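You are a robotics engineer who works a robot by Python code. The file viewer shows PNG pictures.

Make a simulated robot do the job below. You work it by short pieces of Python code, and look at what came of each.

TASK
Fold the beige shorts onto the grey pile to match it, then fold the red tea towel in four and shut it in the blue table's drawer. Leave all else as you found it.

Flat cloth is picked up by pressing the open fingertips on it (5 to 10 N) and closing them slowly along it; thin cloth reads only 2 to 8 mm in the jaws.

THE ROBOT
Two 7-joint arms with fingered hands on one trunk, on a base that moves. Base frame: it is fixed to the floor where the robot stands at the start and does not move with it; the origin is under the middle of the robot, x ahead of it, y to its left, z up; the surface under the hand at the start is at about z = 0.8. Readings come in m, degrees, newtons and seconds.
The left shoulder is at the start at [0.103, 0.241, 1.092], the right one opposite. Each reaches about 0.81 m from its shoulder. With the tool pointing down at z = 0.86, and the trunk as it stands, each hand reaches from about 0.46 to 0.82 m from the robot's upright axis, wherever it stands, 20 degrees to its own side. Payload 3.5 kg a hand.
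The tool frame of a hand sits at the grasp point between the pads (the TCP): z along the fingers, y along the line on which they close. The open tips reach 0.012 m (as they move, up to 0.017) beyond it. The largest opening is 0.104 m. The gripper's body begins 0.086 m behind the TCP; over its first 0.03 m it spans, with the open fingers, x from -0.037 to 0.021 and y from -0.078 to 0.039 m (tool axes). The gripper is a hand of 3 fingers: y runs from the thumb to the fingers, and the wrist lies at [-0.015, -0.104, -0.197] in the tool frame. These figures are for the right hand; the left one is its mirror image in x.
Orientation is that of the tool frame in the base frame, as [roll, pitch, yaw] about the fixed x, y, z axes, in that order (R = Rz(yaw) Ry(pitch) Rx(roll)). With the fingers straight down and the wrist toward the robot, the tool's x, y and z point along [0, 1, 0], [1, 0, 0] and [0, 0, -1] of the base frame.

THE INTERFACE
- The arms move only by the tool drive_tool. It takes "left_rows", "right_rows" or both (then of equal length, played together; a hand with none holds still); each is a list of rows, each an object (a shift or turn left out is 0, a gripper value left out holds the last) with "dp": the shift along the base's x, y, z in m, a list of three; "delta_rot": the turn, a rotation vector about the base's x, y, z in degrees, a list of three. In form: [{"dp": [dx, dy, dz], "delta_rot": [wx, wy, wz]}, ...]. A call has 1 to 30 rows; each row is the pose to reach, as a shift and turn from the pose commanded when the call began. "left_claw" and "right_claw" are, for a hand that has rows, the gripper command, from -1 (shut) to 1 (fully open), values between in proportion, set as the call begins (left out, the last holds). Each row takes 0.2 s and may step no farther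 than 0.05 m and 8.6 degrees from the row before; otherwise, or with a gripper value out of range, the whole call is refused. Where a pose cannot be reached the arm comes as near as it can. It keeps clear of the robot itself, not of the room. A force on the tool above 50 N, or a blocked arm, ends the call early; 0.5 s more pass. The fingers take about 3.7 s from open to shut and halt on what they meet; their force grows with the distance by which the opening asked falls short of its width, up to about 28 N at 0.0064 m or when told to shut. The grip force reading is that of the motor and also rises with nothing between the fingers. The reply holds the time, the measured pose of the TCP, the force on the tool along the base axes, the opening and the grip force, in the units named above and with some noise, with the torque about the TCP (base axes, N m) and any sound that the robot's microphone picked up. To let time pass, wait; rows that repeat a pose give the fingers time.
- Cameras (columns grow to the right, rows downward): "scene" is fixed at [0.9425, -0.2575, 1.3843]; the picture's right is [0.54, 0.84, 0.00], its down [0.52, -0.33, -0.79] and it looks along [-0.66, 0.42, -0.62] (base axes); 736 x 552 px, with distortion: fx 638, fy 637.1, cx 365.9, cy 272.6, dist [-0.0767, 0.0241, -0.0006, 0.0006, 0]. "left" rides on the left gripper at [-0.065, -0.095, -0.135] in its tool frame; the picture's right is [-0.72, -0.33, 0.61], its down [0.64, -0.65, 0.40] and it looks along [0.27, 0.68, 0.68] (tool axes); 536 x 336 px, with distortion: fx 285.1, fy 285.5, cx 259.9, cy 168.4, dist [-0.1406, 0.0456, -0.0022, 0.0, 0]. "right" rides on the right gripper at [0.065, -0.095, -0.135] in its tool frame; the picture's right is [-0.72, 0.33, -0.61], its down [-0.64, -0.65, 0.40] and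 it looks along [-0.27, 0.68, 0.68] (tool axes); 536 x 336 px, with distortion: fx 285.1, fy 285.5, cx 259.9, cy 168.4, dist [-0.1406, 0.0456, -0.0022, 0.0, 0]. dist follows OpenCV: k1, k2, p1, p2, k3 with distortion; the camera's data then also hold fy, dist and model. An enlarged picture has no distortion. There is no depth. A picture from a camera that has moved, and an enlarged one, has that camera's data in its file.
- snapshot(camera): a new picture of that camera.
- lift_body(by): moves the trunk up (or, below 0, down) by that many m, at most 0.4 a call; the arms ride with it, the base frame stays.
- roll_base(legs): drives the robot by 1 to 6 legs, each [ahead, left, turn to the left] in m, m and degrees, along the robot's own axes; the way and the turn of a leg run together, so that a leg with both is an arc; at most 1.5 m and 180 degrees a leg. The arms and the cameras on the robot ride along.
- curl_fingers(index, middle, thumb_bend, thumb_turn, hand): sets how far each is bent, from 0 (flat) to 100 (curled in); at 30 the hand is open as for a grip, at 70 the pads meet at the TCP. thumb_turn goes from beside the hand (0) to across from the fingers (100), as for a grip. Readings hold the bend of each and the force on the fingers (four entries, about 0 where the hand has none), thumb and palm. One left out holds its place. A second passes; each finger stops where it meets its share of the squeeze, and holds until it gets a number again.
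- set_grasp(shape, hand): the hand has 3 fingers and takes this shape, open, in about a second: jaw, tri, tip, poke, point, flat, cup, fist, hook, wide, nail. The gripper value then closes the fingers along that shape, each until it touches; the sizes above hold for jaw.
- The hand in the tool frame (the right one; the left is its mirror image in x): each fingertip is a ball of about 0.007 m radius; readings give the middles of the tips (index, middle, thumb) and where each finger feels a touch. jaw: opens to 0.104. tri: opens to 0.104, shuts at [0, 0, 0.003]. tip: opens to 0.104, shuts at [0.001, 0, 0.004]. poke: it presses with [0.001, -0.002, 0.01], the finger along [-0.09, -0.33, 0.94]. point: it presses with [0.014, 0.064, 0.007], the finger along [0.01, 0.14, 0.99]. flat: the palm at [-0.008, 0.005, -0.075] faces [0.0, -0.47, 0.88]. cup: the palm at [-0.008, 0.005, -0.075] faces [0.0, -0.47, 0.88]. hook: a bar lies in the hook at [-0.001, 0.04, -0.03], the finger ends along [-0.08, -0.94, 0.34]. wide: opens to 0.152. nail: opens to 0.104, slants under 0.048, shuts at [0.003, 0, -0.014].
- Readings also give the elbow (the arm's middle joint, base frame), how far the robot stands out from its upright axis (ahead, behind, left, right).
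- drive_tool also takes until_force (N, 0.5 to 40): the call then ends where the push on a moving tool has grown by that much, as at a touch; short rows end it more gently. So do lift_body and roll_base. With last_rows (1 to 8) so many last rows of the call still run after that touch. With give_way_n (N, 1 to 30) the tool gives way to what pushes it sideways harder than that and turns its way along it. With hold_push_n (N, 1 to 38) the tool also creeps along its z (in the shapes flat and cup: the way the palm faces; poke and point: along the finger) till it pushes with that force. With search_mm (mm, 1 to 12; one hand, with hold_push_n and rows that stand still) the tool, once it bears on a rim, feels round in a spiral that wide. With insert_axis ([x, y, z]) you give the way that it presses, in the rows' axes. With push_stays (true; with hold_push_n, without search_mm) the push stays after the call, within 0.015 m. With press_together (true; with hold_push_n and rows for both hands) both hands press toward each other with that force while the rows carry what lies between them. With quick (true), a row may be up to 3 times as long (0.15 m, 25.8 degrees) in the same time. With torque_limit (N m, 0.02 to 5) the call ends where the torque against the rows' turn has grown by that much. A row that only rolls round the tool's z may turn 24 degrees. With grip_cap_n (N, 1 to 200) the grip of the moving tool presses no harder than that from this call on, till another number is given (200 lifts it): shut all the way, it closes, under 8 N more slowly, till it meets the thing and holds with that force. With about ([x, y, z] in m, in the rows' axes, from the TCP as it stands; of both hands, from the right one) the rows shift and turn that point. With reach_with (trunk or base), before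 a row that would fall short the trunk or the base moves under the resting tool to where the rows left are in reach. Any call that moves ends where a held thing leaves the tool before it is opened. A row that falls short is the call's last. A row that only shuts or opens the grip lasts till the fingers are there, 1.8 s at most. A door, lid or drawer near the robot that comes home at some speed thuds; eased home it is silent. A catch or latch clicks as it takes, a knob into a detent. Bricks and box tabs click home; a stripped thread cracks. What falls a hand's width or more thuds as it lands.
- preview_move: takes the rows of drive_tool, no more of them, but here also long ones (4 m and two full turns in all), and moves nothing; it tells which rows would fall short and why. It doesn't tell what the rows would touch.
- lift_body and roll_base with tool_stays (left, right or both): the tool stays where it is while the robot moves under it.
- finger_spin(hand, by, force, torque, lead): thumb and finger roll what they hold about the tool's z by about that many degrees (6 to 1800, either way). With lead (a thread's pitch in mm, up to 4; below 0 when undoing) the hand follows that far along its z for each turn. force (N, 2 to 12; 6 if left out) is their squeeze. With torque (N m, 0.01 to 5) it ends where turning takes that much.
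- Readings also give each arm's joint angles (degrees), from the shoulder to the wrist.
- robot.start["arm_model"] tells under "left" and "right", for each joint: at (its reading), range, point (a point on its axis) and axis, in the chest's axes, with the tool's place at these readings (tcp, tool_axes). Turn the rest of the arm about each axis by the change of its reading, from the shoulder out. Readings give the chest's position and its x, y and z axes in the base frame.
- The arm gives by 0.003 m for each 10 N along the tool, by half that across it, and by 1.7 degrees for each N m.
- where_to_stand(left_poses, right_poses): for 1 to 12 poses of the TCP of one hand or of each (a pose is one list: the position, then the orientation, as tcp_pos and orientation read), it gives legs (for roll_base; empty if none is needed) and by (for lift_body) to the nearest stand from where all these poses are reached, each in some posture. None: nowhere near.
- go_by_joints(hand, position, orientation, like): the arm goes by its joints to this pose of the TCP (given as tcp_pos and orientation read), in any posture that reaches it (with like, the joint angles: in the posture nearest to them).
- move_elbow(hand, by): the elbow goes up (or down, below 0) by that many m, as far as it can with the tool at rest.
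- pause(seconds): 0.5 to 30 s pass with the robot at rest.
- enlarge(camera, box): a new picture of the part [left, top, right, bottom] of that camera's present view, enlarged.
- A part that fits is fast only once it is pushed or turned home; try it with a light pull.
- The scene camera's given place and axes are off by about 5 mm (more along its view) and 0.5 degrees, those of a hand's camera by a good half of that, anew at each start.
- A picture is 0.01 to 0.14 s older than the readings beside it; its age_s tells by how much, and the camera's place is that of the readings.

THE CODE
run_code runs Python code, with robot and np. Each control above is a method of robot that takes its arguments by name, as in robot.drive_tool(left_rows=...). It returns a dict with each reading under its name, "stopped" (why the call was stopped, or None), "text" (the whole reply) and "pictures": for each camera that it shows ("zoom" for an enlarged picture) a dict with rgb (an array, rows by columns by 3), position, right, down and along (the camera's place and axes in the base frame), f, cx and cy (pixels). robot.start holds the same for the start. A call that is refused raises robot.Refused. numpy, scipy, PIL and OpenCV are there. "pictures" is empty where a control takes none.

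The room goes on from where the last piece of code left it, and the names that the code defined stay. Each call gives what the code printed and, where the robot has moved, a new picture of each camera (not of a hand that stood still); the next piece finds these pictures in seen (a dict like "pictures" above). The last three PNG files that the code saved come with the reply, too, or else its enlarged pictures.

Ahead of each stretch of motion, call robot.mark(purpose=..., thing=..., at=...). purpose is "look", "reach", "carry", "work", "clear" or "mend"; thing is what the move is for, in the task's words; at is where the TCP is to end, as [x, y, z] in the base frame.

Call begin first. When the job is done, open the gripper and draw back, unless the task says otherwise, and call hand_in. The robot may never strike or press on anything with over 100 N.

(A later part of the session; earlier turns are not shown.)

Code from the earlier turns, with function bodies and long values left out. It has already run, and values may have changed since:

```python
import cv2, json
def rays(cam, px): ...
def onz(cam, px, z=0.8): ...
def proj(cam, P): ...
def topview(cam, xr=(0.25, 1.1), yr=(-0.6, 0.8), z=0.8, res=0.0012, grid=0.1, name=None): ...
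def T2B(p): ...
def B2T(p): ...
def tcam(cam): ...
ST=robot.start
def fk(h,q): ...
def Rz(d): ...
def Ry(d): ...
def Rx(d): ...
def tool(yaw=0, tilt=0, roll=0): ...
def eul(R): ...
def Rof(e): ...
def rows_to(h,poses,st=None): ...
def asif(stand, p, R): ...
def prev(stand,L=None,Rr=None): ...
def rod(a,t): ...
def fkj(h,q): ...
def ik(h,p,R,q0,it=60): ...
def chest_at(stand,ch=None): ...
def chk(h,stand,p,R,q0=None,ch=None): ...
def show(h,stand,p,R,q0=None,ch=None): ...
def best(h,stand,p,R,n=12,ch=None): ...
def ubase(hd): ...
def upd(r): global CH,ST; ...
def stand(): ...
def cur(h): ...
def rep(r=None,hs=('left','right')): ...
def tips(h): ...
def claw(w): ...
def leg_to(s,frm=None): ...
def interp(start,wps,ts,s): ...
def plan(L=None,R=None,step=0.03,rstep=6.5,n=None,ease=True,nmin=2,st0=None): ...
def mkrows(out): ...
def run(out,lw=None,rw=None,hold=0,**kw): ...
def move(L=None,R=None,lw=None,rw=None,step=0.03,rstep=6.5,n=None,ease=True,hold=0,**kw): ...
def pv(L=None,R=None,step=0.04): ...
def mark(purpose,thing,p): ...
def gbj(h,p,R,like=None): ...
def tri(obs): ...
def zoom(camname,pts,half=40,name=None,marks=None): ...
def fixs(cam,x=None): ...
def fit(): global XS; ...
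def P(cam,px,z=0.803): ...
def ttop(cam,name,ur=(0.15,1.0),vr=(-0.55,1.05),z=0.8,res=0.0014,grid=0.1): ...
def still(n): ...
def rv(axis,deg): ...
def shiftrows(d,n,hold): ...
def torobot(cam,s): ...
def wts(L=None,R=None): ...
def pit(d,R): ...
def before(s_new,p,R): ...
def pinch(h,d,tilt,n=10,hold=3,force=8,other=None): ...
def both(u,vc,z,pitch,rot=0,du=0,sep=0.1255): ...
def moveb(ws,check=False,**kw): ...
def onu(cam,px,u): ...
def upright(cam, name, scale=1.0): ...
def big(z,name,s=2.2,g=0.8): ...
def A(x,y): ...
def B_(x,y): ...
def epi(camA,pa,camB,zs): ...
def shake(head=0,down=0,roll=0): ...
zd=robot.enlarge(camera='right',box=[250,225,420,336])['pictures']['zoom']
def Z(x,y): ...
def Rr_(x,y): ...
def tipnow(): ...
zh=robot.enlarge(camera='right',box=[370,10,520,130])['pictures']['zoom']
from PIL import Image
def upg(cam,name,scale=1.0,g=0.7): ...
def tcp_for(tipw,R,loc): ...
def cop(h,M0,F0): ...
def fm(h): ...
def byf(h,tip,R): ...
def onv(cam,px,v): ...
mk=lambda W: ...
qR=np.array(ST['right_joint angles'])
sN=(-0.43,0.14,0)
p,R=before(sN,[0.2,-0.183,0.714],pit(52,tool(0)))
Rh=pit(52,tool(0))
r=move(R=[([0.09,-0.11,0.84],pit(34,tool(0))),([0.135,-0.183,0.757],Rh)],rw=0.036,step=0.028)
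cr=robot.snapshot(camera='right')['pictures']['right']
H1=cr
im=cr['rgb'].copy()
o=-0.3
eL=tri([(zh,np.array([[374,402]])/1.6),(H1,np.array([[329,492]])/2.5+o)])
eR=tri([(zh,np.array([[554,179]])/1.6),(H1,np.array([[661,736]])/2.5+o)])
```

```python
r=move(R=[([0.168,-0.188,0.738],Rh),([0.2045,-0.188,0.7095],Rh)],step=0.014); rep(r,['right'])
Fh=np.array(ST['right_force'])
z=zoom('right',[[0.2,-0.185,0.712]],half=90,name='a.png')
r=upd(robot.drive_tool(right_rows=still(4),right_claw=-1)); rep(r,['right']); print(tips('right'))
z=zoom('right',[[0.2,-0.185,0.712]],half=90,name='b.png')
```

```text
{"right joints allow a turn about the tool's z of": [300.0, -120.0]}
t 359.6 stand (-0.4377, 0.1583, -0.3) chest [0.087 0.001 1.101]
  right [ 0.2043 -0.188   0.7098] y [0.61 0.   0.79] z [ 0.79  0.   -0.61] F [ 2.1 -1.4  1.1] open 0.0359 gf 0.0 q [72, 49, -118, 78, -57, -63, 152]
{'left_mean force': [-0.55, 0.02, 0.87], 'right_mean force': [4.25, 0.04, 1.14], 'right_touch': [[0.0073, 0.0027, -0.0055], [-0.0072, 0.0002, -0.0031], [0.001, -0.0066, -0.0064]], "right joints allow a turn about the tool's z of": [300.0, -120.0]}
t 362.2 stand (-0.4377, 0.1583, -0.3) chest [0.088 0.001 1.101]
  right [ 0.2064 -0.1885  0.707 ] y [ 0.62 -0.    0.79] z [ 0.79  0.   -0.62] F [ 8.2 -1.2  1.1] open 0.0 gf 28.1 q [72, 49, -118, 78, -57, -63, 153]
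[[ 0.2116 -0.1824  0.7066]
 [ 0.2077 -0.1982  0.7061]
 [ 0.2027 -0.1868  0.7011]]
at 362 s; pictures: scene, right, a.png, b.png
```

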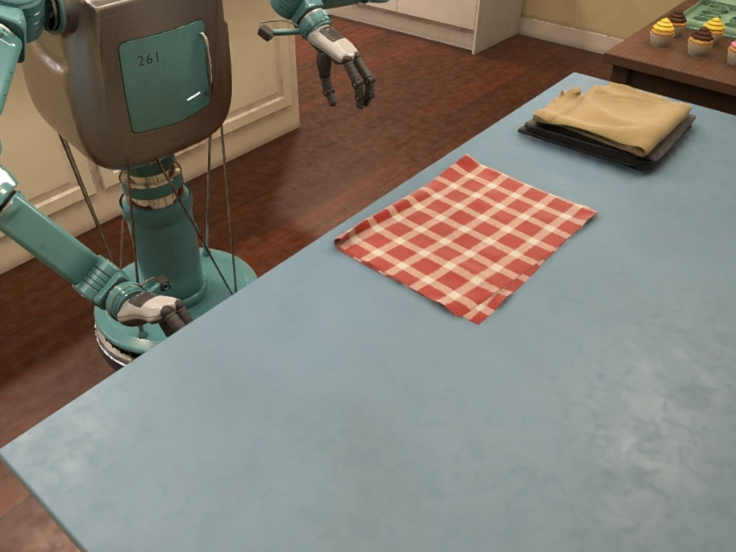

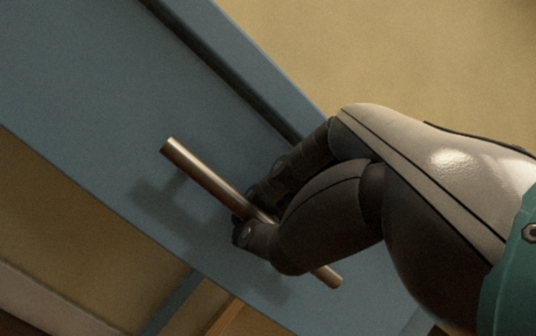

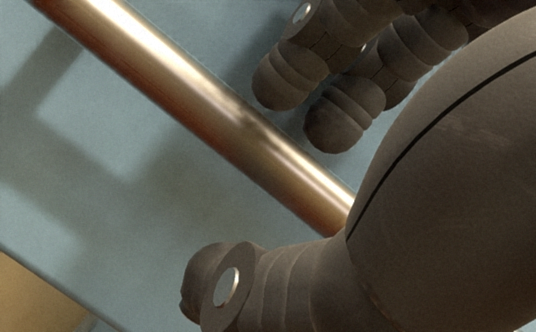

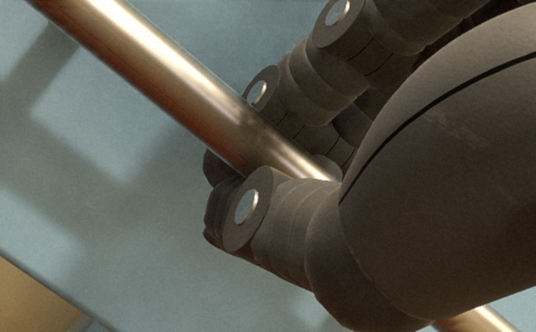

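```python
mark('work',"blue table's drawer",[-0.10,-0.188,0.708])
ds=[0.004,0.012,0.024,0.039,0.055,0.072,0.089,0.106,0.123,0.14,0.156,0.17,0.18]
r=upd(robot.drive_tool(right_rows=[{'dp':T2B([-d,0,0]).tolist()} for d in ds],give_way_n=10)); rep(r,['right']); print(tips('right'))
```

```text
{'right_touch': [[0.0062, 0.0039, -0.0054], [-0.0069, 0.0014, -0.0027], [0.001, -0.0057, -0.0061]], "right joints allow a turn about the tool's z of": [210.0, -110.0]}
t 365.3 stand (-0.4377, 0.1583, -0.3) chest [0.089 0.001 1.101]
  right [ 0.0291 -0.1897  0.7066] y [ 0.62 -0.01  0.79] z [ 0.79 -0.   -0.62] F [11.9 -5.   0. ] open 0.0 gf 27.7 q [58, 66, -119, 106, -69, -82, 143]
[[ 0.0344 -0.1836  0.7062]
 [ 0.031  -0.1984  0.7059]
 [ 0.0254 -0.1879  0.7007]]
at 365 s; pictures: scene, right
```

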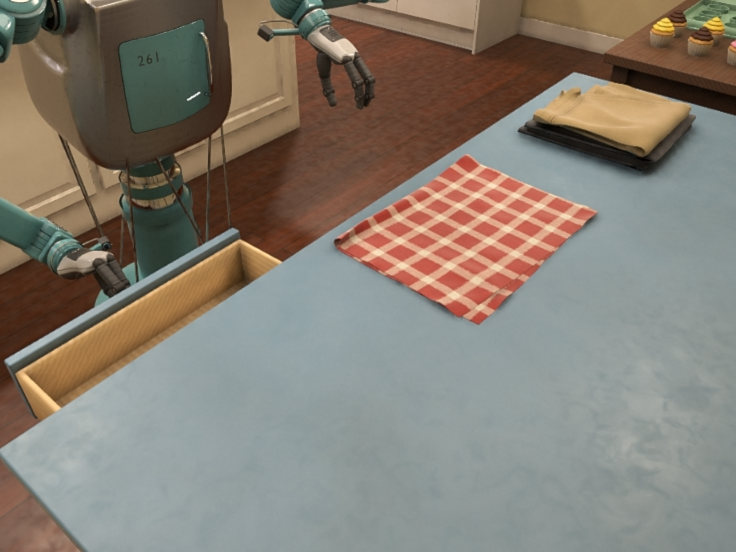

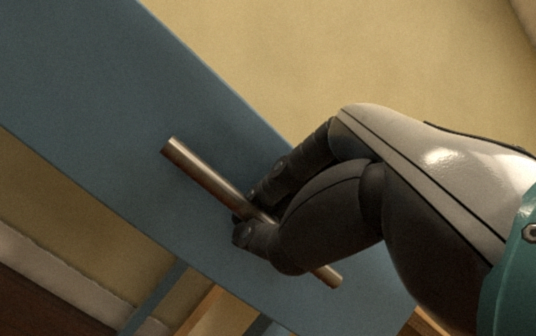

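```python
ds=np.linspace(0.012,0.15,12)
r=upd(robot.drive_tool(right_rows=[{'dp':T2B([-d,-0.012*d-0.001,0]).tolist()} for d in ds],give_way_n=10,until_force=10)); rep(r,['right']); print(tips('right'))
```

```text
{'right_touch': [[0.0055, 0.0045, -0.0062], [-0.0072, 0.0005, -0.0032], [0.0014, -0.0062, -0.0053]], "right joints allow a turn about the tool's z of": [50.0, -180.0]}
t 371.6 stand (-0.4377, 0.1583, -0.3) chest [0.088 0.001 1.101]
  right [-0.1204 -0.1913  0.7065] y [ 0.62 -0.    0.79] z [ 0.79 -0.   -0.62] F [12.6 -2.6 -0.8] open 0.0 gf 28.2 q [40, 70, -124, 112, -84, -101, 141]
[[-0.1151 -0.1852  0.7061]
 [-0.1185 -0.2     0.7059]
 [-0.1241 -0.1895  0.7006]]
at 372 s; pictures: scene, right
```

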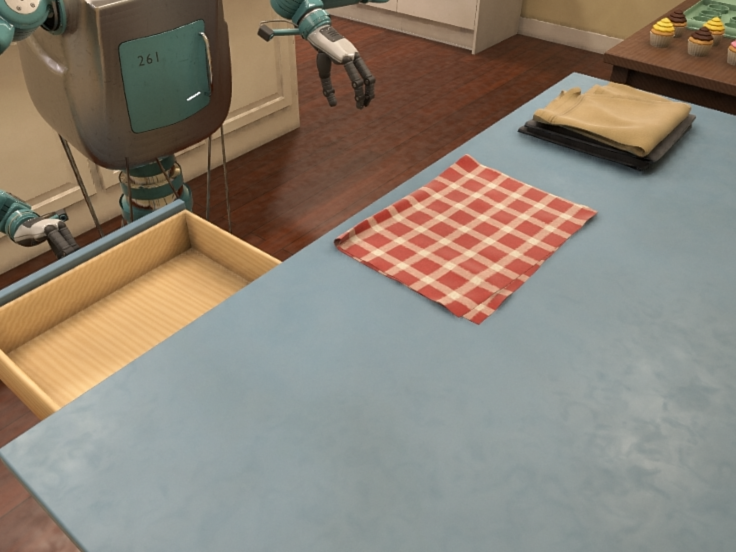

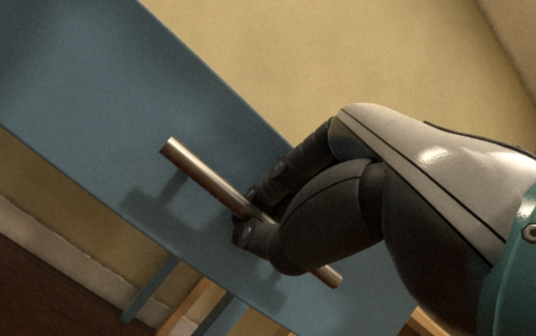

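```python
z=robot.enlarge(camera='scene',box=[0,185,300,425])['pictures']['zoom']; big(z,'a.png',1.8); ZD=z; print(z['rgb'].shape)
```

```text
(550, 736, 3)
at 372 s; pictures: a.png
```

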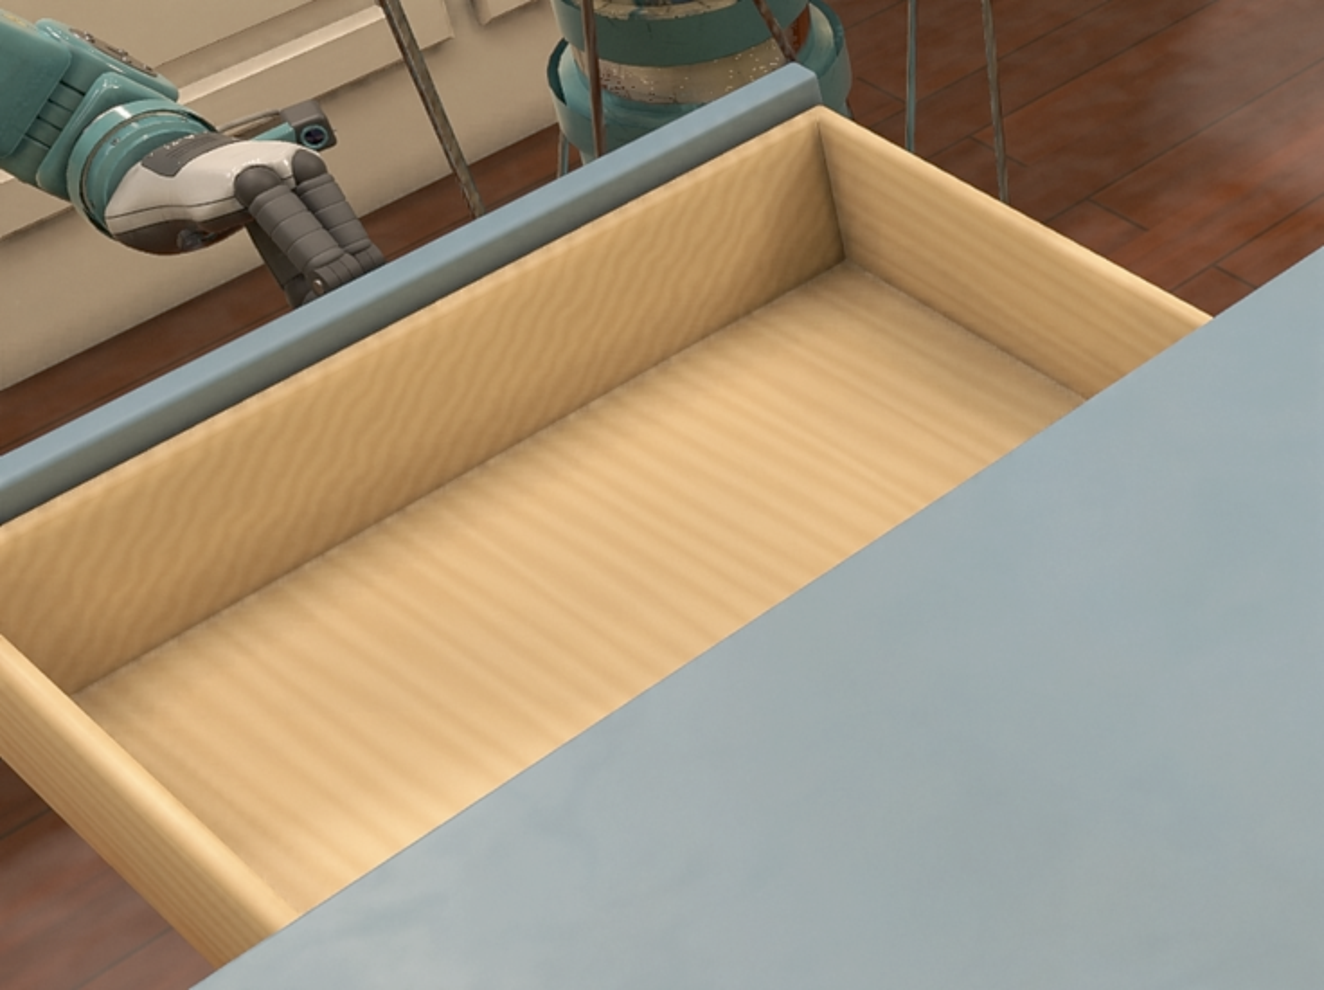

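```python
print('panel top',P(ZD,np.array([[795,63],[815,72],[0,457],[0,485]])/1.8,0.768))
for u_ in (-0.06,-0.05): print(u_,onu(ZD,np.array([[820,120],[846,258],[75,692],[0,548]])/1.8,u_).round(3).tolist())
for z_ in (0.74,0.75): print(z_,P(ZD,np.array([[820,118],[1200,328],[0,632],[298,915],[270,935]])/1.8,z_).round(3).tolist())
for z_ in (0.66,0.67): print(z_,P(ZD,np.array([[846,258],[1088,398],[75,692]])/1.8,z_).round(3).tolist())
```

```text
panel top [[-0.0938  0.0146  0.768 ]
 [-0.0805  0.0157  0.768 ]
 [-0.0928 -0.3479  0.768 ]
 [-0.0769 -0.3553  0.768 ]]
-0.06 [[-0.06, 0.001, 0.758], [-0.06, -0.001, 0.682], [-0.06, -0.367, 0.68], [-0.06, -0.368, 0.755]]
-0.05 [[-0.05, -0.006, 0.765], [-0.05, -0.007, 0.69], [-0.05, -0.369, 0.688], [-0.05, -0.37, 0.763]]
0.74 [[-0.086, 0.017, 0.74], [0.164, 0.019, 0.74], [-0.036, -0.384, 0.74], [0.166, -0.383, 0.74], [0.166, -0.393, 0.74]]
0.75 [[-0.072, 0.009, 0.75], [0.174, 0.01, 0.75], [-0.023, -0.387, 0.75], [0.176, -0.385, 0.75], [0.176, -0.395, 0.75]]
0.66 [[-0.087, 0.016, 0.66], [0.083, 0.019, 0.66], [-0.085, -0.362, 0.66]]
0.67 [[-0.075, 0.008, 0.67], [0.093, 0.011, 0.67], [-0.073, -0.364, 0.67]]
at 372 s; pictures: none, as the robot has not moved
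```

```python
mark('work',"blue table's drawer",[-0.17,-0.192,0.707])
ds=np.linspace(0.01,0.05,5)
rows=[{'dp':T2B([-d,-0.012*d,0]).tolist()} for d in ds]
print(robot.preview_move(right_rows=rows)['text'][:200])
r=upd(robot.drive_tool(right_rows=rows,give_way_n=10,until_force=10)); rep(r,['right'])
```

```text
every row is in reach
right fingertips at the last pose, as now bent (base frame): [[-0.104, -0.229, 0.71], [-0.102, -0.244, 0.709], [-0.111, -0.236, 0.704]]
{'right_touch': [[0.0058, 0.0042, -0.0058], [-0.0068, 0.001, -0.0034], [0.0002, -0.0059, -0.006]], "right joints allow a turn about the tool's z of": [50.0, -160.0]}
t 374.0 stand (-0.4377, 0.1583, -0.3) chest [0.088 0.001 1.101]
  right [-0.1709 -0.1917  0.7065] y [ 0.62 -0.    0.79] z [ 0.79 -0.   -0.62] F [12.5 -1.7 -1.1] open 0.0 gf 27.8 q [33, 68, -126, 111, -89, -108, 141]
at 374 s; pictures: scene, right
```

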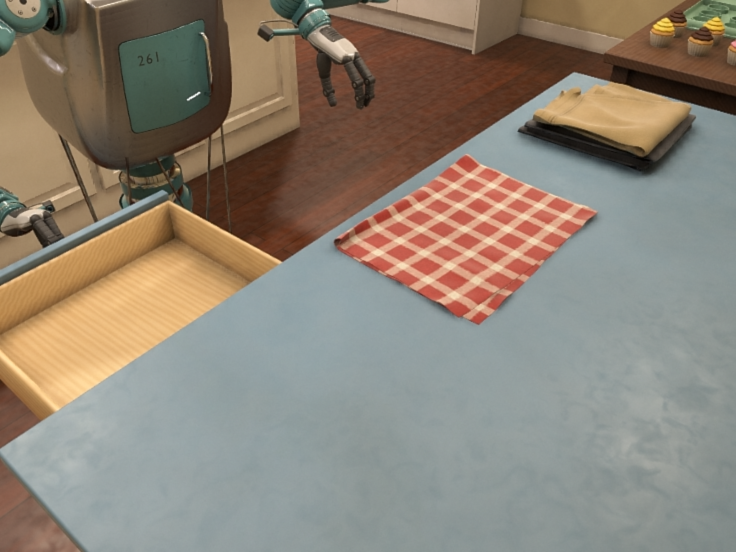

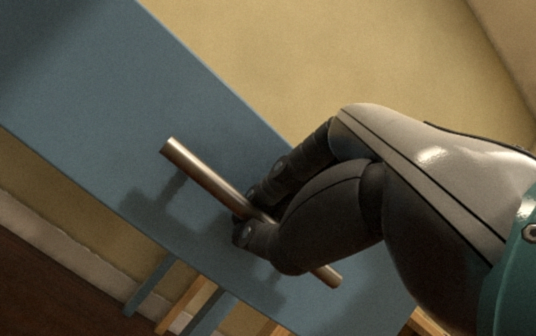

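```python
qL0=np.array([95,35,-85,90,50,-60,50.]); qR0=np.array([95,35,-90,95,40,-75,90.])
for s_ in [(-0.08,0.62,-42),(-0.04,0.68,-55),(-0.02,0.70,-62),(-0.03,0.66,-50)]:
    show('left',s_,[0.505,0.237,0.814],tool(-90),qL0); show('right',s_,[0.285,0.243,0.814],tool(-90),qR0)
print()
for s_ in [(-0.52,-0.183,0)]:
    for u_,z_,a in [(0.19,0.87,10),(0.19,1.02,20),(0.0,0.695,12)]:
        show('left',s_,[u_,-0.07,z_],pit(a,tool(0)),qL0); show('right',s_,[u_,-0.295,z_],pit(a,tool(0)),qR0)
```

```text
l (-0.08, 0.62, -42) [0.5  0.24 0.81] err 0.000 mg 45 [ 86.  22. -73.  59.  81. -55. -17.] elb [0.43 0.61 1.02] wr [0.52 0.34 1.01]
r (-0.08, 0.62, -42) [0.28 0.24 0.81] err 0.000 mg 15 [ 105.    4. -108.   94.   66. -100.  139.] elb [0.07 0.17 1.1 ] wr [0.27 0.35 1.01]
l (-0.04, 0.68, -55) [0.5  0.24 0.81] err 0.000 mg 60 [ 85.  37. -75.  73.  75. -52.  -0.] elb [0.49 0.62 1.02] wr [0.52 0.34 1.01]
r (-0.04, 0.68, -55) [0.28 0.24 0.81] err 0.000 mg 17 [ 100.   -1. -103.   86.   57.  -98.  124.] elb [0.03 0.23 1.07] wr [0.27 0.35 1.01]
l (-0.02, 0.7, -62) [0.5  0.24 0.81] err 0.000 mg 62 [ 84.  46. -76.  82.  72. -51.   8.] elb [0.52 0.62 1.03] wr [0.52 0.34 1.01]
r (-0.02, 0.7, -62) [0.28 0.24 0.81] err 0.000 mg 17 [  97.   -6. -100.   80.   52.  -96.  116.] elb [0.01 0.26 1.06] wr [0.27 0.35 1.01]
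l (-0.03, 0.66, -50) [0.5  0.24 0.81] err 0.000 mg 54 [ 85.  31. -76.  74.  74. -53.   0.] elb [0.49 0.62 1.02] wr [0.52 0.34 1.01]
r (-0.03, 0.66, -50) [0.28 0.24 0.81] err 0.000 mg 16 [ 103.    5. -106.   97.   61.  -99.  133.] elb [0.05 0.19 1.09] wr [0.27 0.35 1.01]

l (-0.52, -0.183, 0) [ 0.19 -0.07  0.87] err 0.000 mg 47 [ 90.  24. -79.  80.  37. -67.  61.] elb [-0.13  0.16  1.04] wr [ 0.05 -0.05  1.05]
r (-0.52, -0.183, 0) [ 0.19 -0.3   0.87] err 0.000 mg 48 [ 91.  25. -81.  80.  38. -66.  63.] elb [-0.13 -0.52  1.04] wr [ 0.05 -0.31  1.05]
l (-0.52, -0.183, 0) [ 0.19 -0.07  1.02] err 0.000 mg 41 [104.  27. -78.  88.  41. -74.  63.] elb [-0.13  0.17  1.11] wr [ 0.02 -0.05  1.17]
r (-0.52, -0.183, 0) [ 0.19 -0.3   1.02] err 0.000 mg 42 [106.  28. -80.  88.  42. -73.  64.] elb [-0.13 -0.54  1.11] wr [ 0.02 -0.31  1.17]
l (-0.52, -0.183, 0) [ 0.   -0.07  0.7 ] err 0.000 mg 32 [ 54.  34. -79. 112.  -2. -77.  82.] elb [-0.24  0.21  0.9 ] wr [-0.14 -0.05  0.87]
r (-0.52, -0.183, 0) [ 0.  -0.3  0.7] err 0.000 mg 32 [ 57.  35. -83. 112.  -1. -77.  85.] elb [-0.23 -0.57  0.91] wr [-0.14 -0.31  0.87]
at 374 s; pictures: none, as the robot has not moved
```

```python
sN=(-0.04,0.68,-53)
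p0,R0=cur('right'); pl,Rl=cur('left')
aR=before(sN,[0.285,0.245,0.90],tool(-90)); aL=before(sN,[0.505,0.24,0.90],tool(-90))
print(aR[0],aL[0])
R_=[([-0.20,-0.192,0.735],pit(48,tool(0))),([-0.195,-0.19,0.81],pit(30,tool(0))),([-0.10,-0.11,0.89],pit(10,tool(-10))),aR]
L=[(pl,Rl),(pl,Rl),(pl*0.6+aL[0]*0.4,pit(8,tool(-15))),aL]
pv(L=L,R=R_)
```

```text
[0.1053 0.1532 0.9   ] [0.2426 0.3252 0.9   ]
18 right hand would fall short: row 5, 6, 7, 8, 9, 10, 11, 12, 13, 14, 15, 16, 17, 18 (row 5: joint 4 at its end (1 is at the shoulder); short by 0.023 m and 5.0 degrees; another posture of the arm reaches the last pose; with reach_with the robot looks for a place from which the rows are in reach)
at 374 s; pictures: scene
```

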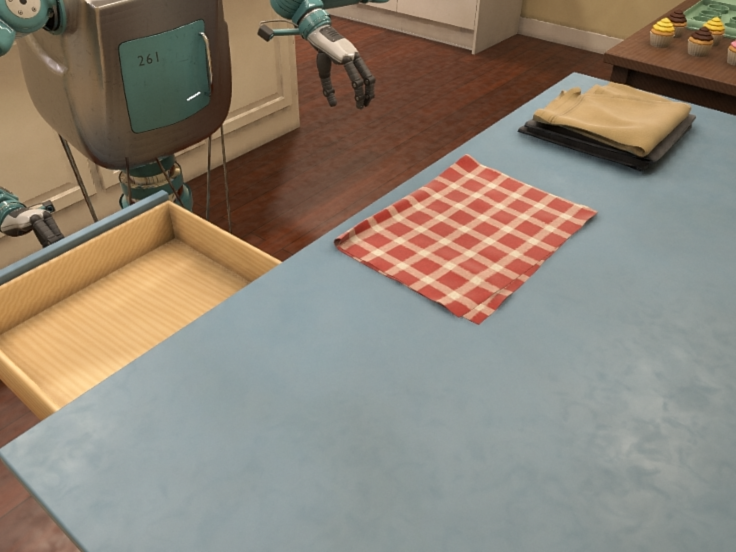

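```python
for W in ([([-0.192,-0.192,0.728],pit(52,tool(0))),([-0.18,-0.20,0.80],pit(52,tool(0))),([-0.09,-0.21,0.835],pit(42,tool(0))),([0.08,-0.12,0.88],pit(15,tool(-5))),aR],
          [([-0.192,-0.192,0.728],pit(52,tool(0))),([-0.18,-0.24,0.80],pit(45,tool(-10))),([-0.06,-0.26,0.84],pit(30,tool(-10))),([0.10,-0.12,0.89],pit(10,tool(-10))),aR]):
    pv(R=W)
    q=np.array(ST['right_joint angles'])
    for p,R in W: q=show('right',stand(),p,R,q)
```

```text
19 right hand would fall short: row 6, 7, 8, 9, 10, 11, 12, 13, 14, 15, 16, 17, 18, 19 (row 6: joint 4 at its end (1 is at the shoulder); short by 0.009 m and 1.0 degrees; another posture of the arm reaches the last pose; with reach_with the robot looks for a place from which the rows are in reach)
r (-0.4377, 0.1583, -0.3) [-0.19 -0.19  0.73] err 0.000 mg 19 [ -12.   74.  -77.  115. -100.  -96.  140.] elb [-0.37 -0.36  1.  ] wr [-0.41 -0.21  0.77]
r (-0.4377, 0.1583, -0.3) [-0.18 -0.2   0.8 ] err 0.000 mg 14 [ -15.   88.  -77.  130. -100. -100.  137.] elb [-0.34 -0.38  1.06] wr [-0.4  -0.22  0.84]
r (-0.4377, 0.1583, -0.3) [-0.09 -0.21  0.84] err 0.000 mg 0 [  8. 104. -77. 144. -76. -78. 139.] elb [-0.32 -0.38  1.14] wr [-0.3  -0.23  0.91]
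r (-0.4377, 0.1583, -0.3) [ 0.08 -0.12  0.88] err 0.000 mg 7 [ 43.  63. -34. 137.  27. -79.  62.] elb [-0.24 -0.34  0.98] wr [-0.07 -0.13  1.04]
r (-0.4377, 0.1583, -0.3) [0.11 0.15 0.9 ] err 0.000 mg 16 [ 115.    2. -103.   91.   71.  -99.  124.] elb [-0.03 -0.07  1.15] wr [0.01 0.2  1.1 ]
21 every row is in reach
r (-0.4377, 0.1583, -0.3) [-0.19 -0.19  0.73] err 0.000 mg 19 [ -12.   74.  -77.  115. -100.  -96.  140.] elb [-0.37 -0.36  1.  ] wr [-0.41 -0.21  0.77]
r (-0.4377, 0.1583, -0.3) [-0.18 -0.24  0.8 ] err 0.000 mg 11 [ -8.  95. -85. 133. -89. -99. 151.] elb [-0.33 -0.38  1.09] wr [-0.39 -0.24  0.86]
r (-0.4377, 0.1583, -0.3) [-0.06 -0.26  0.84] err 0.000 mg 1 [ 39. 114. -86. 143. -51. -51. 142.] elb [-0.37 -0.37  1.18] wr [-0.25 -0.26  0.96]
r (-0.4377, 0.1583, -0.3) [ 0.1  -0.12  0.89] err 0.000 mg 14 [ 61.  62. -48. 130.  35. -85.  67.] elb [-0.2  -0.34  1.  ] wr [-0.04 -0.12  1.07]
r (-0.4377, 0.1583, -0.3) [0.11 0.15 0.9 ] err 0.000 mg 18 [ 116.    2. -104.   91.   73.  -97.  125.] elb [-0.03 -0.06  1.16] wr [0.01 0.2  1.1 ]
at 374 s; pictures: scene
```

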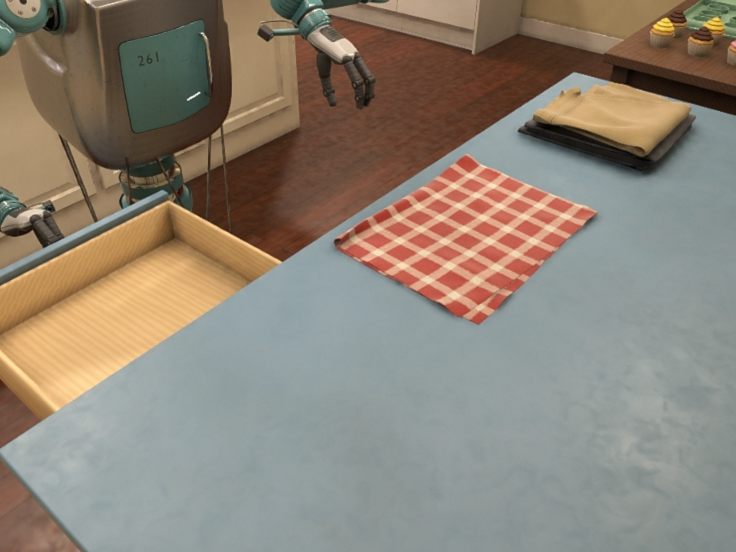

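```python
mark('clear',"blue table's drawer",[-0.195,-0.192,0.73])
p0,R0=cur('right')
out={'right':[(p0+[0.002,0,0.001],R0)]*4+[(p0+np.array([-0.024,0,0.022])*k,R0) for k in (0.25,0.6,1.0)]}
r=run(out,rw=0.036); rep(r,['right'])
mark('reach','red tea towel',[0.285,0.245,0.90])
pl,Rl=cur('left')
R_=[([-0.183,-0.235,0.805],pit(46,tool(-10))),([-0.055,-0.265,0.838],pit(30,tool(-10))),([0.10,-0.12,0.89],pit(10,tool(-10))),aR]
L=[(pl,Rl),(pl*0.8+aL[0]*0.2,pit(11,tool(-7))),(pl*0.45+aL[0]*0.55,pit(6,tool(-20))),aL]
r=move(L=L,R=R_,step=0.034,lw=0.072); rep(r)
if not r['stopped']:
    r=upd(robot.roll_base(legs=[leg_to(sN)])); rep(r)
```

```text
{"right joints allow a turn about the tool's z of": [60.0, -130.0]}
t 375.9 stand (-0.4377, 0.1583, -0.3) chest [0.087 0.001 1.101]
  right [-0.1991 -0.1913  0.7318] y [ 0.62 -0.    0.79] z [ 0.79  0.   -0.62] F [ 2.2 -1.8  0.6] open 0.0355 gf 0.0 q [22, 73, -118, 115, -95, -108, 138]
{"left joints allow a turn about the tool's z of": [40.0, -120.0], "right joints allow a turn about the tool's z of": [70.0, -200.0]}
t 381.1 stand (-0.4377, 0.1583, -0.3) chest [0.088 0.002 1.101]
  left [0.2424 0.3252 0.9002] y [ 0.79 -0.61  0.  ] z [-0. -0. -1.] F [-0.2  0.5  0.7] open 0.0718 gf 0.0 q [96, 35, -78, 74, 82, -59, 0]
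  right [0.1051 0.1535 0.8999] y [ 0.79 -0.61  0.  ] z [ 0. -0. -1.] F [ 0.8  0.2 -0.3] open 0.0355 gf 0.1 q [102, 3, -89, 91, 57, -111, 118]
{'cut short': 'leg 1'}
t 385.1 stand (-0.0285, 0.6789, -54.0) chest [0.083 0.002 1.101]
  left [0.5058 0.2321 0.9003] y [-0.02 -1.    0.  ] z [-0. -0. -1.] F [-0.2  0.1  0.3] open 0.0718 gf 0.0 q [96, 35, -78, 74, 82, -59, 1]
  right [0.2857 0.2419 0.8999] y [-0.02 -1.    0.  ] z [-0. -0. -1.] F [0.5 0.3 0.3] open 0.0355 gf 0.0 q [102, 4, -89, 91, 57, -111, 118]
at 385 s; pictures: scene, right, left
```

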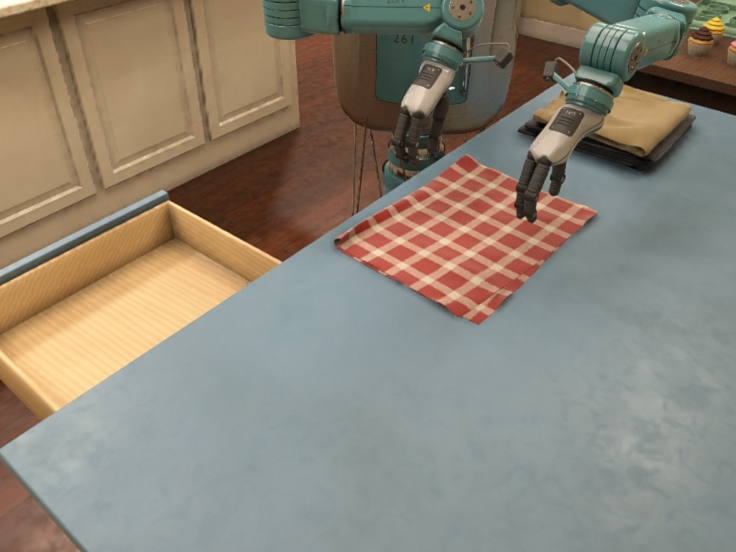

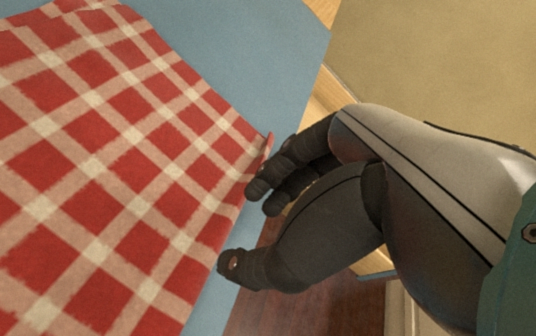

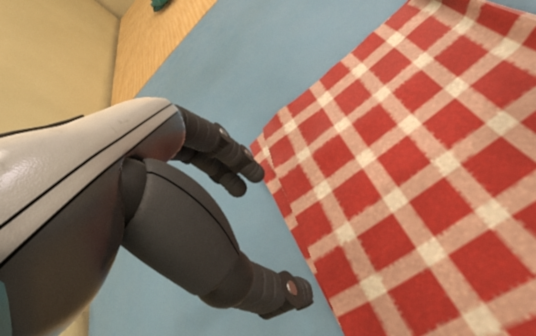

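```python
print('\n'.join(l for l in r['text'].split('\n') if not l.startswith('left_') and not l.startswith('right_')))
ttop(seen['left'],'a.png',ur=(0.22,0.58),vr=(0.02,0.46),z=0.804,res=0.0005,grid=0.025)
ttop(seen['right'],'b.png',ur=(0.22,0.58),vr=(0.02,0.46),z=0.804,res=0.0005,grid=0.025)
```

```text
t: 385.1
trunk travel left (down, up): [-0.195, 0.559]
robot x, y, heading: [-0.2391, 0.636, -35.8]
stands out: [0.74, 0.24, 0.46, 0.3]
chest position: [-0.1706, 0.5891, 1.101]
chest axes: [[0.7901, -0.5694, -0.2269], [0.5847, 0.8113, -0.0002], [0.1842, -0.1325, 0.9739]]
cut short: leg 1
at 385 s; pictures: a.png, b.png
```

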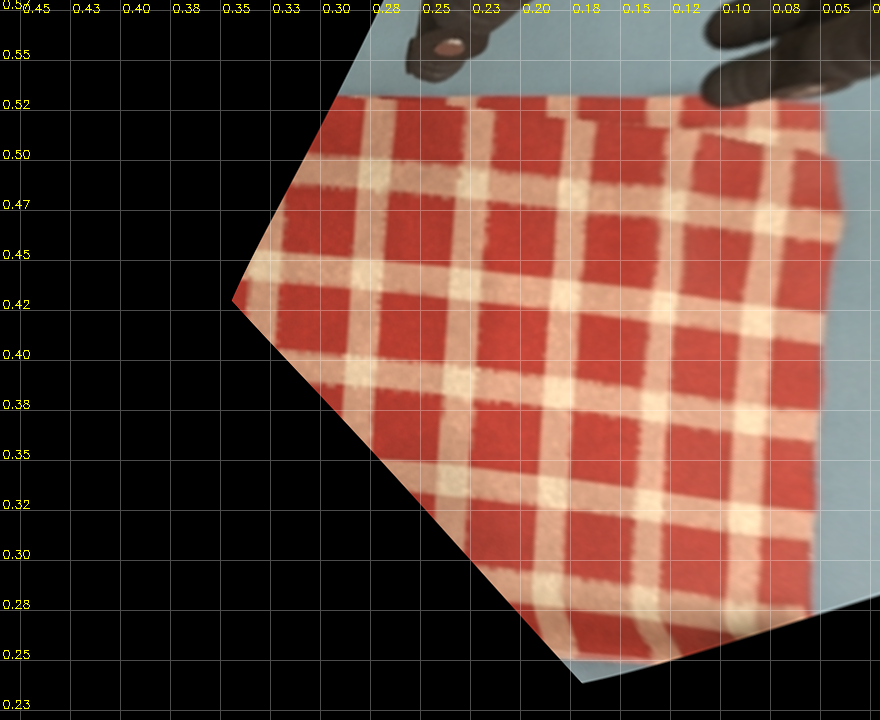

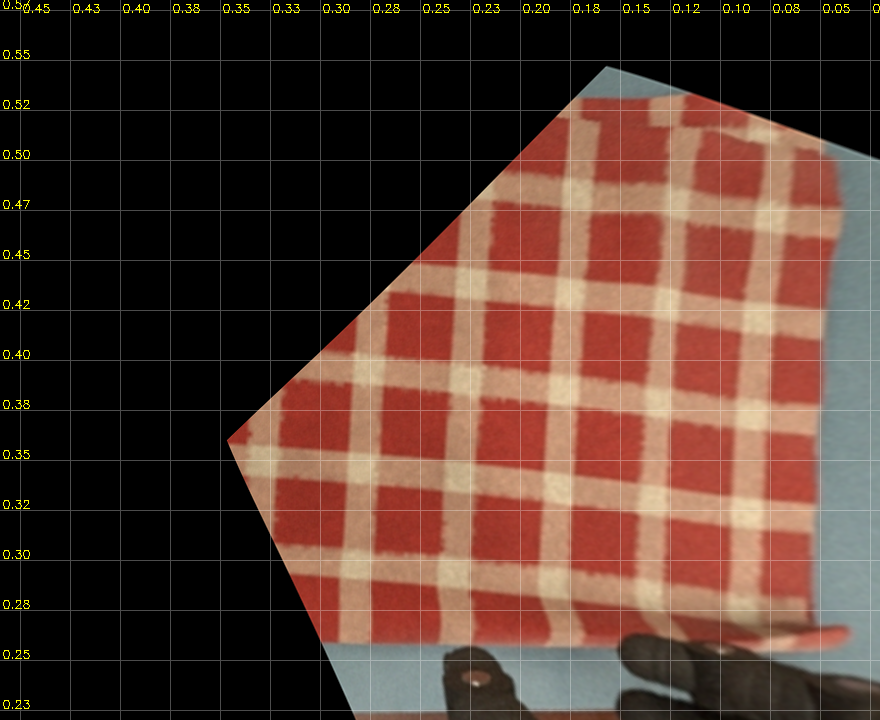

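```python
RL=tool(-92,1.2); RR=tool(-92,0.45)
gL=np.array([0.504,0.236]); gR=np.array([0.29,0.244])
mark('reach','red tea towel',[0.29,0.244,0.814])
r=move(L=[([*gL,0.827],RL)],R=[([*gR,0.827],RR)],rw=0.064,step=0.016,hold=2)
M0={h:np.array(ST[h+'_moment']) for h in ('left','right')}; F0={h:np.array(ST[h+'_force']) for h in ('left','right')}
r=move(L=[([*gL,0.8175],RL)],R=[([*gR,0.8175],RR)],n=1,ease=False)
r=upd(robot.drive_tool(left_rows=still(6),right_rows=still(6),hold_push_n=8)); rep(r)
for h in ('left','right'): print(h,tips(h),cop(h,M0[h],F0[h]))
z=zoom('scene',[[0.29,0.245,0.81]],half=62,name='a.png')
z=zoom('scene',[[0.505,0.235,0.81]],half=62,name='b.png')
```

```text
{'left_mean force': [0.23, -0.16, 5.59], 'right_mean force': [0.32, -0.05, 6.17], "left joints allow a turn about the tool's z of": [40.0, -120.0], "right joints allow a turn about the tool's z of": [60.0, -100.0]}
t 389.8 stand (-0.0282, 0.6791, -54.0) chest [0.082 0.002 1.101]
  left [0.5042 0.2359 0.8126] y [-0.04 -1.    0.02] z [-0.   -0.02 -1.  ] F [ 0.6 -0.3  7.7] open 0.071 gf 0.0 q [87, 35, -79, 72, 78, -49, -3]
  right [0.2908 0.2443 0.8128] y [-0.04 -1.    0.01] z [-0.   -0.01 -1.  ] F [0.6 0.6 7.9] open 0.0622 gf 0.1 q [98, 1, -101, 86, 55, -101, 125]
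left [[0.4971 0.1944 0.8093]
 [0.5133 0.1921 0.8094]
 [0.5055 0.2799 0.8092]] (array([ 0.4138, -0.6624,  7.1   ]), array([ 0.3292, -0.0872, -0.02  ]), np.float64(-0.047906628270151665), np.float64(0.009666256551774763))
right [[0.2959 0.2054 0.8091]
 [0.2785 0.205  0.8083]
 [0.2926 0.2843 0.8105]] (array([-0.4112,  0.0299,  8.4   ]), array([ 0.0064, -0.0126,  0.06  ]), np.float64(-0.0007996012465590091), np.float64(0.0020597755512718535))
at 390 s; pictures: scene, right, left, a.png, b.png
```

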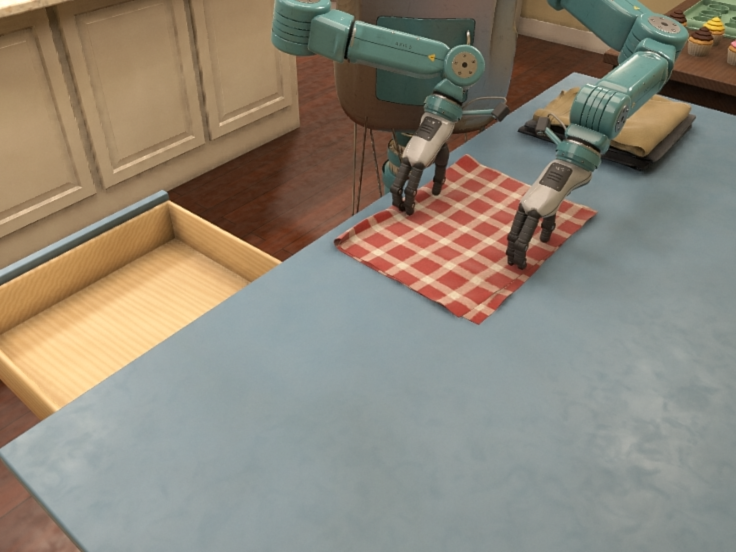

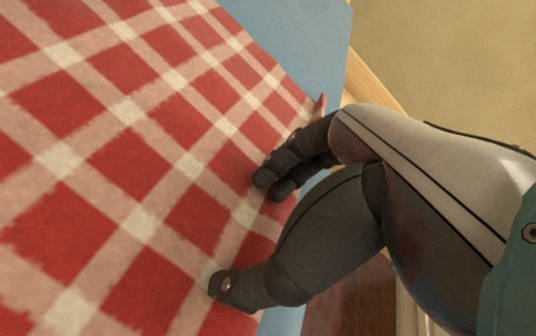

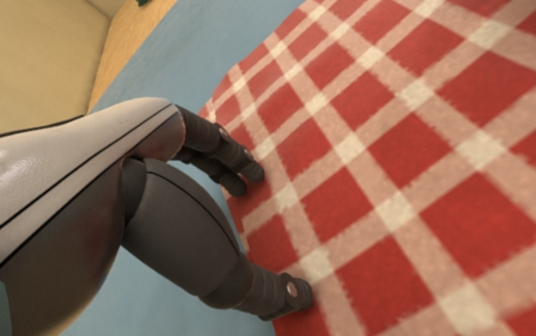

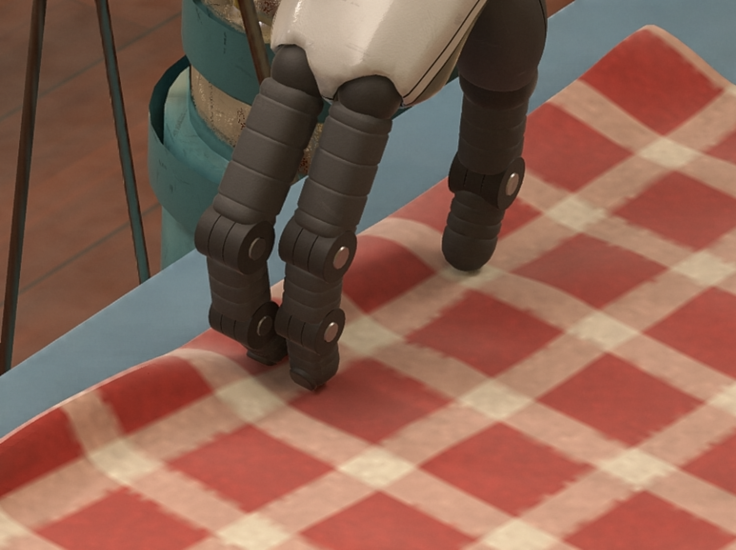

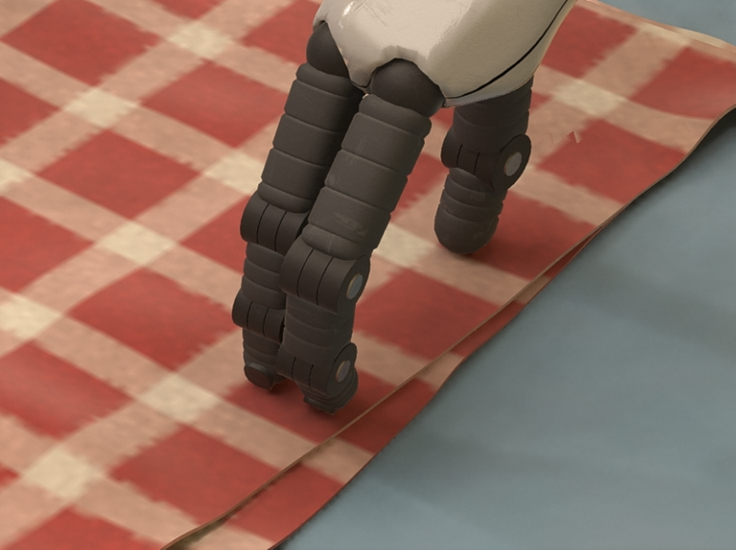

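```python
p,R=cur('left'); ax=np.cross(R[:,1],[0,0,1.]); ax/=np.linalg.norm(ax)
rows=[{'dp':[0,0,0],'delta_rot':T2B(ax*-1.2).tolist()}]*5
r=upd(robot.drive_tool(left_rows=rows,right_rows=still(5),hold_push_n=8)); rep(r)
for h in ('left','right'): print(h,tips(h),cop(h,M0[h],F0[h]))
```

```text
{'left_mean force': [-0.11, 0.33, 7.44], 'right_mean force': [0.42, 0.19, 7.91], "left joints allow a turn about the tool's z of": [40.0, -120.0], "right joints allow a turn about the tool's z of": [60.0, -100.0]}
t 391.4 stand (-0.0282, 0.6791, -54.0) chest [0.082 0.002 1.101]
  left [0.5042 0.2356 0.8127] y [-0.04 -1.    0.  ] z [-0.01 -0.   -1.  ] F [-0.6  0.2  8. ] open 0.0603 gf 1.3 q [87, 34, -79, 71, 79, -50, -3]
  right [0.2905 0.2447 0.8132] y [-0.04 -1.    0.01] z [ 0.   -0.01 -1.  ] F [0.8 0.3 8. ] open 0.0644 gf 0.0 q [98, 1, -101, 86, 55, -101, 125]
left [[0.4963 0.1997 0.8093]
 [0.5142 0.1979 0.81  ]
 [0.5054 0.2743 0.8091]] (array([-0.7899, -0.1614,  7.4   ]), array([ 0.1932, -0.0846,  0.03  ]), np.float64(-0.026844570037842564), np.float64(0.011689939240703245))
right [[0.2955 0.2059 0.8094]
 [0.2781 0.2055 0.8086]
 [0.2918 0.2845 0.8095]] (array([-0.2199, -0.3488,  8.5   ]), array([ 0.2657, -0.0242, -0.01  ]), np.float64(-0.03185903916716983), np.float64(0.0018260432654584827))
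at 391 s; pictures: scene, left
```

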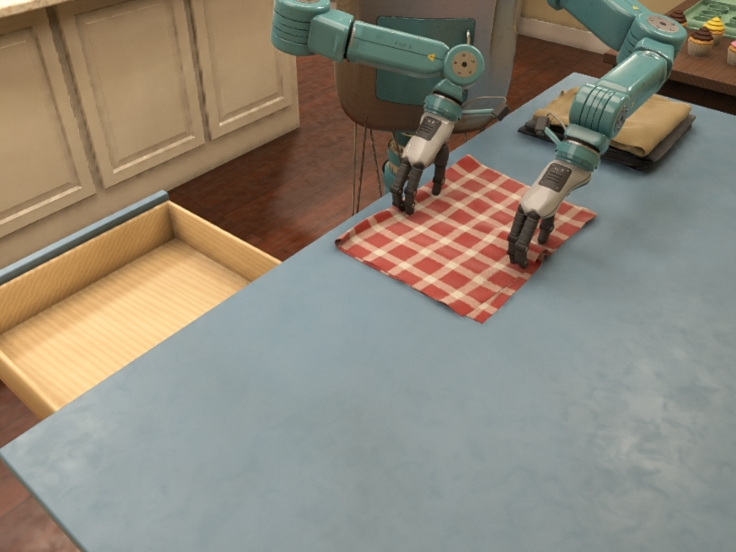

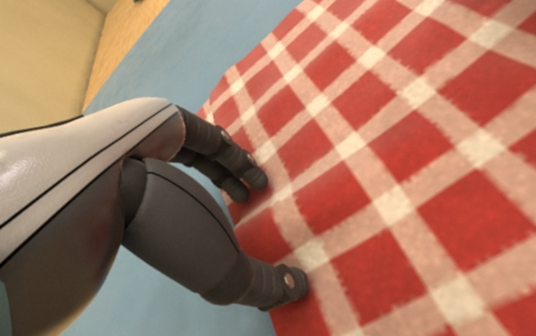

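```python
z=zoom('scene',[[0.515,0.235,0.81]],half=62); big(z,'b.png',1.5)
print(r['text'])
```

```text
t: 391.4
left_tcp_pos: [0.4054, 0.3813, 0.8127]
left_orientation: [179.9, 0.3, 16.0]
left_force: [-0.6, 0.0, 8.0]
left_mean force: [-0.11, 0.33, 7.44]
left_moment: [0.2, 0.02, 0.04]
left_opening: 0.0603
left_grasp_force: 1.3
left_shape: jaw
left_bend: [48.0, 47.0, 46.0, 100.0]
left_finger forces: [0.0, 0.0, 0.0, 0.0, 0.0, 0.0]
left_fingertips: [[-0.0065, 0.0362, 0.0035], [0.0114, 0.0373, 0.0027], [-0.0003, -0.0387, 0.0035]]
left_joint angles: [87.0, 34.1, -79.1, 71.0, 79.0, -50.3, -3.0]
left_elbow: [0.279, 0.741, 1.028]
right_tcp_pos: [0.1995, 0.3232, 0.8132]
right_orientation: [179.7, -0.1, 15.8]
right_force: [0.7, 0.5, 8.0]
right_mean force: [0.42, 0.19, 7.91]
right_moment: [0.06, 0.15, -0.09]
right_opening: 0.0644
right_grasp_force: 0.0
right_shape: jaw
right_bend: [45.0, 45.0, 45.0, 99.0]
right_finger forces: [0.1, 0.0, 0.0, 0.1, 0.0, 0.1]
right_fingertips: [[0.0067, 0.0386, 0.004], [-0.0107, 0.0397, 0.0048], [-0.0003, -0.0398, 0.0035]]
right_joint angles: [98.2, 0.7, -100.9, 86.5, 55.4, -100.7, 125.2]
right_elbow: [-0.038, 0.227, 1.066]
left joints allow a turn about the tool's z of: [40.0, -120.0]
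right joints allow a turn about the tool's z of: [60.0, -100.0]
trunk travel left (down, up): [-0.195, 0.559]
robot x, y, heading: [-0.2389, 0.6363, -35.8]
stands out: [0.74, 0.24, 0.46, 0.3]
chest position: [-0.1717, 0.5898, 1.1013]
chest axes: [[0.7903, -0.5698, -0.2254], [0.5848, 0.8111, 0.0001], [0.1828, -0.132, 0.9743]]
at 391 s; pictures: b.png
```

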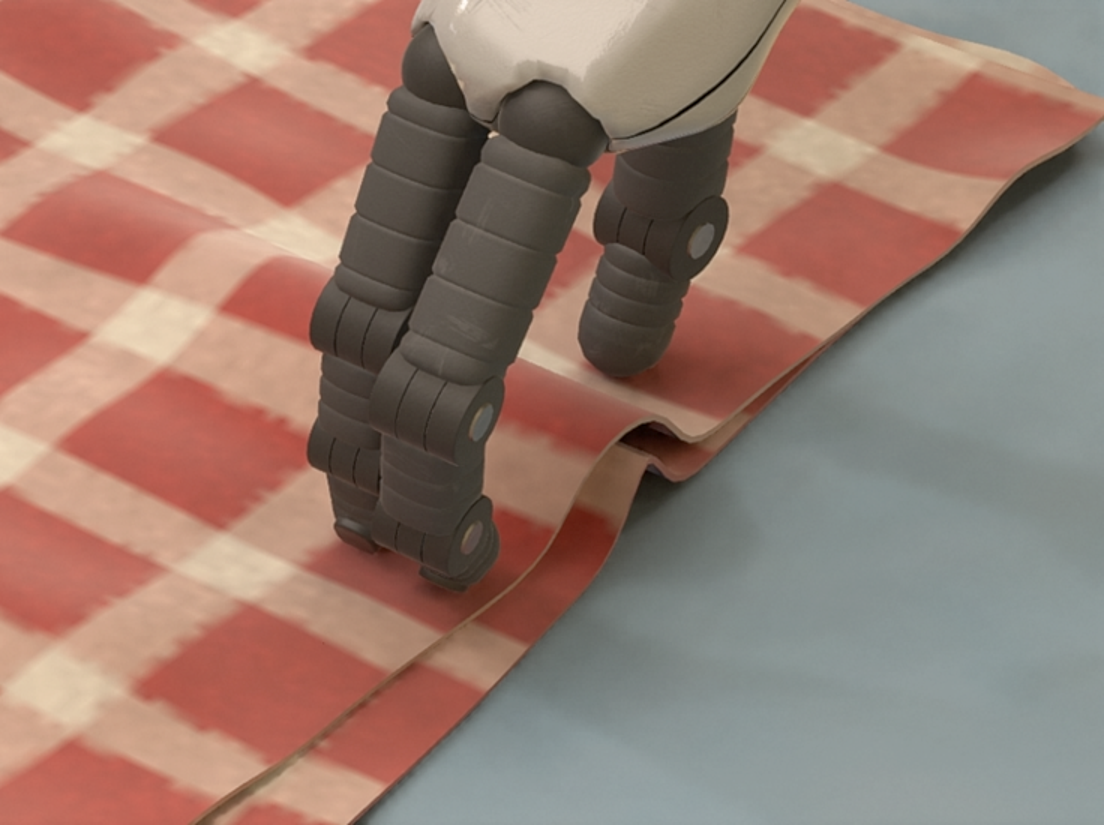

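```python
def tiltrows(h,a,n):
    p,R=cur(h); ax=np.cross(R[:,1],[0,0,1.]); ax/=np.linalg.norm(ax)
    return [{'dp':[0,0,0],'delta_rot':T2B(ax*a).tolist()}]*n
r=upd(robot.drive_tool(left_rows=tiltrows('left',-0.4,13),right_rows=tiltrows('right',-0.4,13),left_claw=-1,right_claw=-1,hold_push_n=8)); rep(r)
for h in ('left','right'): t=tips(h); print(h,t,np.linalg.norm(t[:2]-t[2],axis=1))
z=zoom('scene',[[0.29,0.245,0.81]],half=62,name='a.png')
z=zoom('scene',[[0.515,0.235,0.81]],half=62,name='b.png')
z=robot.enlarge(camera='scene',box=[310,130,650,365])['pictures']['zoom']; big(z,'c.png',1.6)
```

```text
{'left_mean force': [-0.39, -0.44, 7.88], 'right_mean force': [1.13, 0.14, 7.93], "left joints allow a turn about the tool's z of": [40.0, -120.0], "right joints allow a turn about the tool's z of": [60.0, -100.0]}
t 394.6 stand (-0.0283, 0.6791, -54.0) chest [0.082 0.002 1.101]
  left [0.5033 0.235  0.8124] y [-0.04 -1.    0.01] z [-0.   -0.01 -1.  ] F [-2.7  1.   8.9] open 0.0052 gf 28.2 q [87, 34, -79, 71, 79, -50, -3]
  right [0.2899 0.2448 0.8134] y [-0.04 -1.    0.  ] z [-0. -0. -1.] F [0.1 0.9 6.4] open 0.0059 gf 28.1 q [98, 1, -101, 86, 56, -101, 125]
left [[0.4973 0.2263 0.8089]
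 [0.5142 0.2269 0.81  ]
 [0.503  0.2396 0.8131]] [0.0151 0.0171]
right [[0.2971 0.2417 0.8098]
 [0.2797 0.2411 0.8094]
 [0.2916 0.2623 0.8096]] [0.0213 0.0242]
at 396 s; pictures: scene, right, left, a.png, b.png, c.png
```

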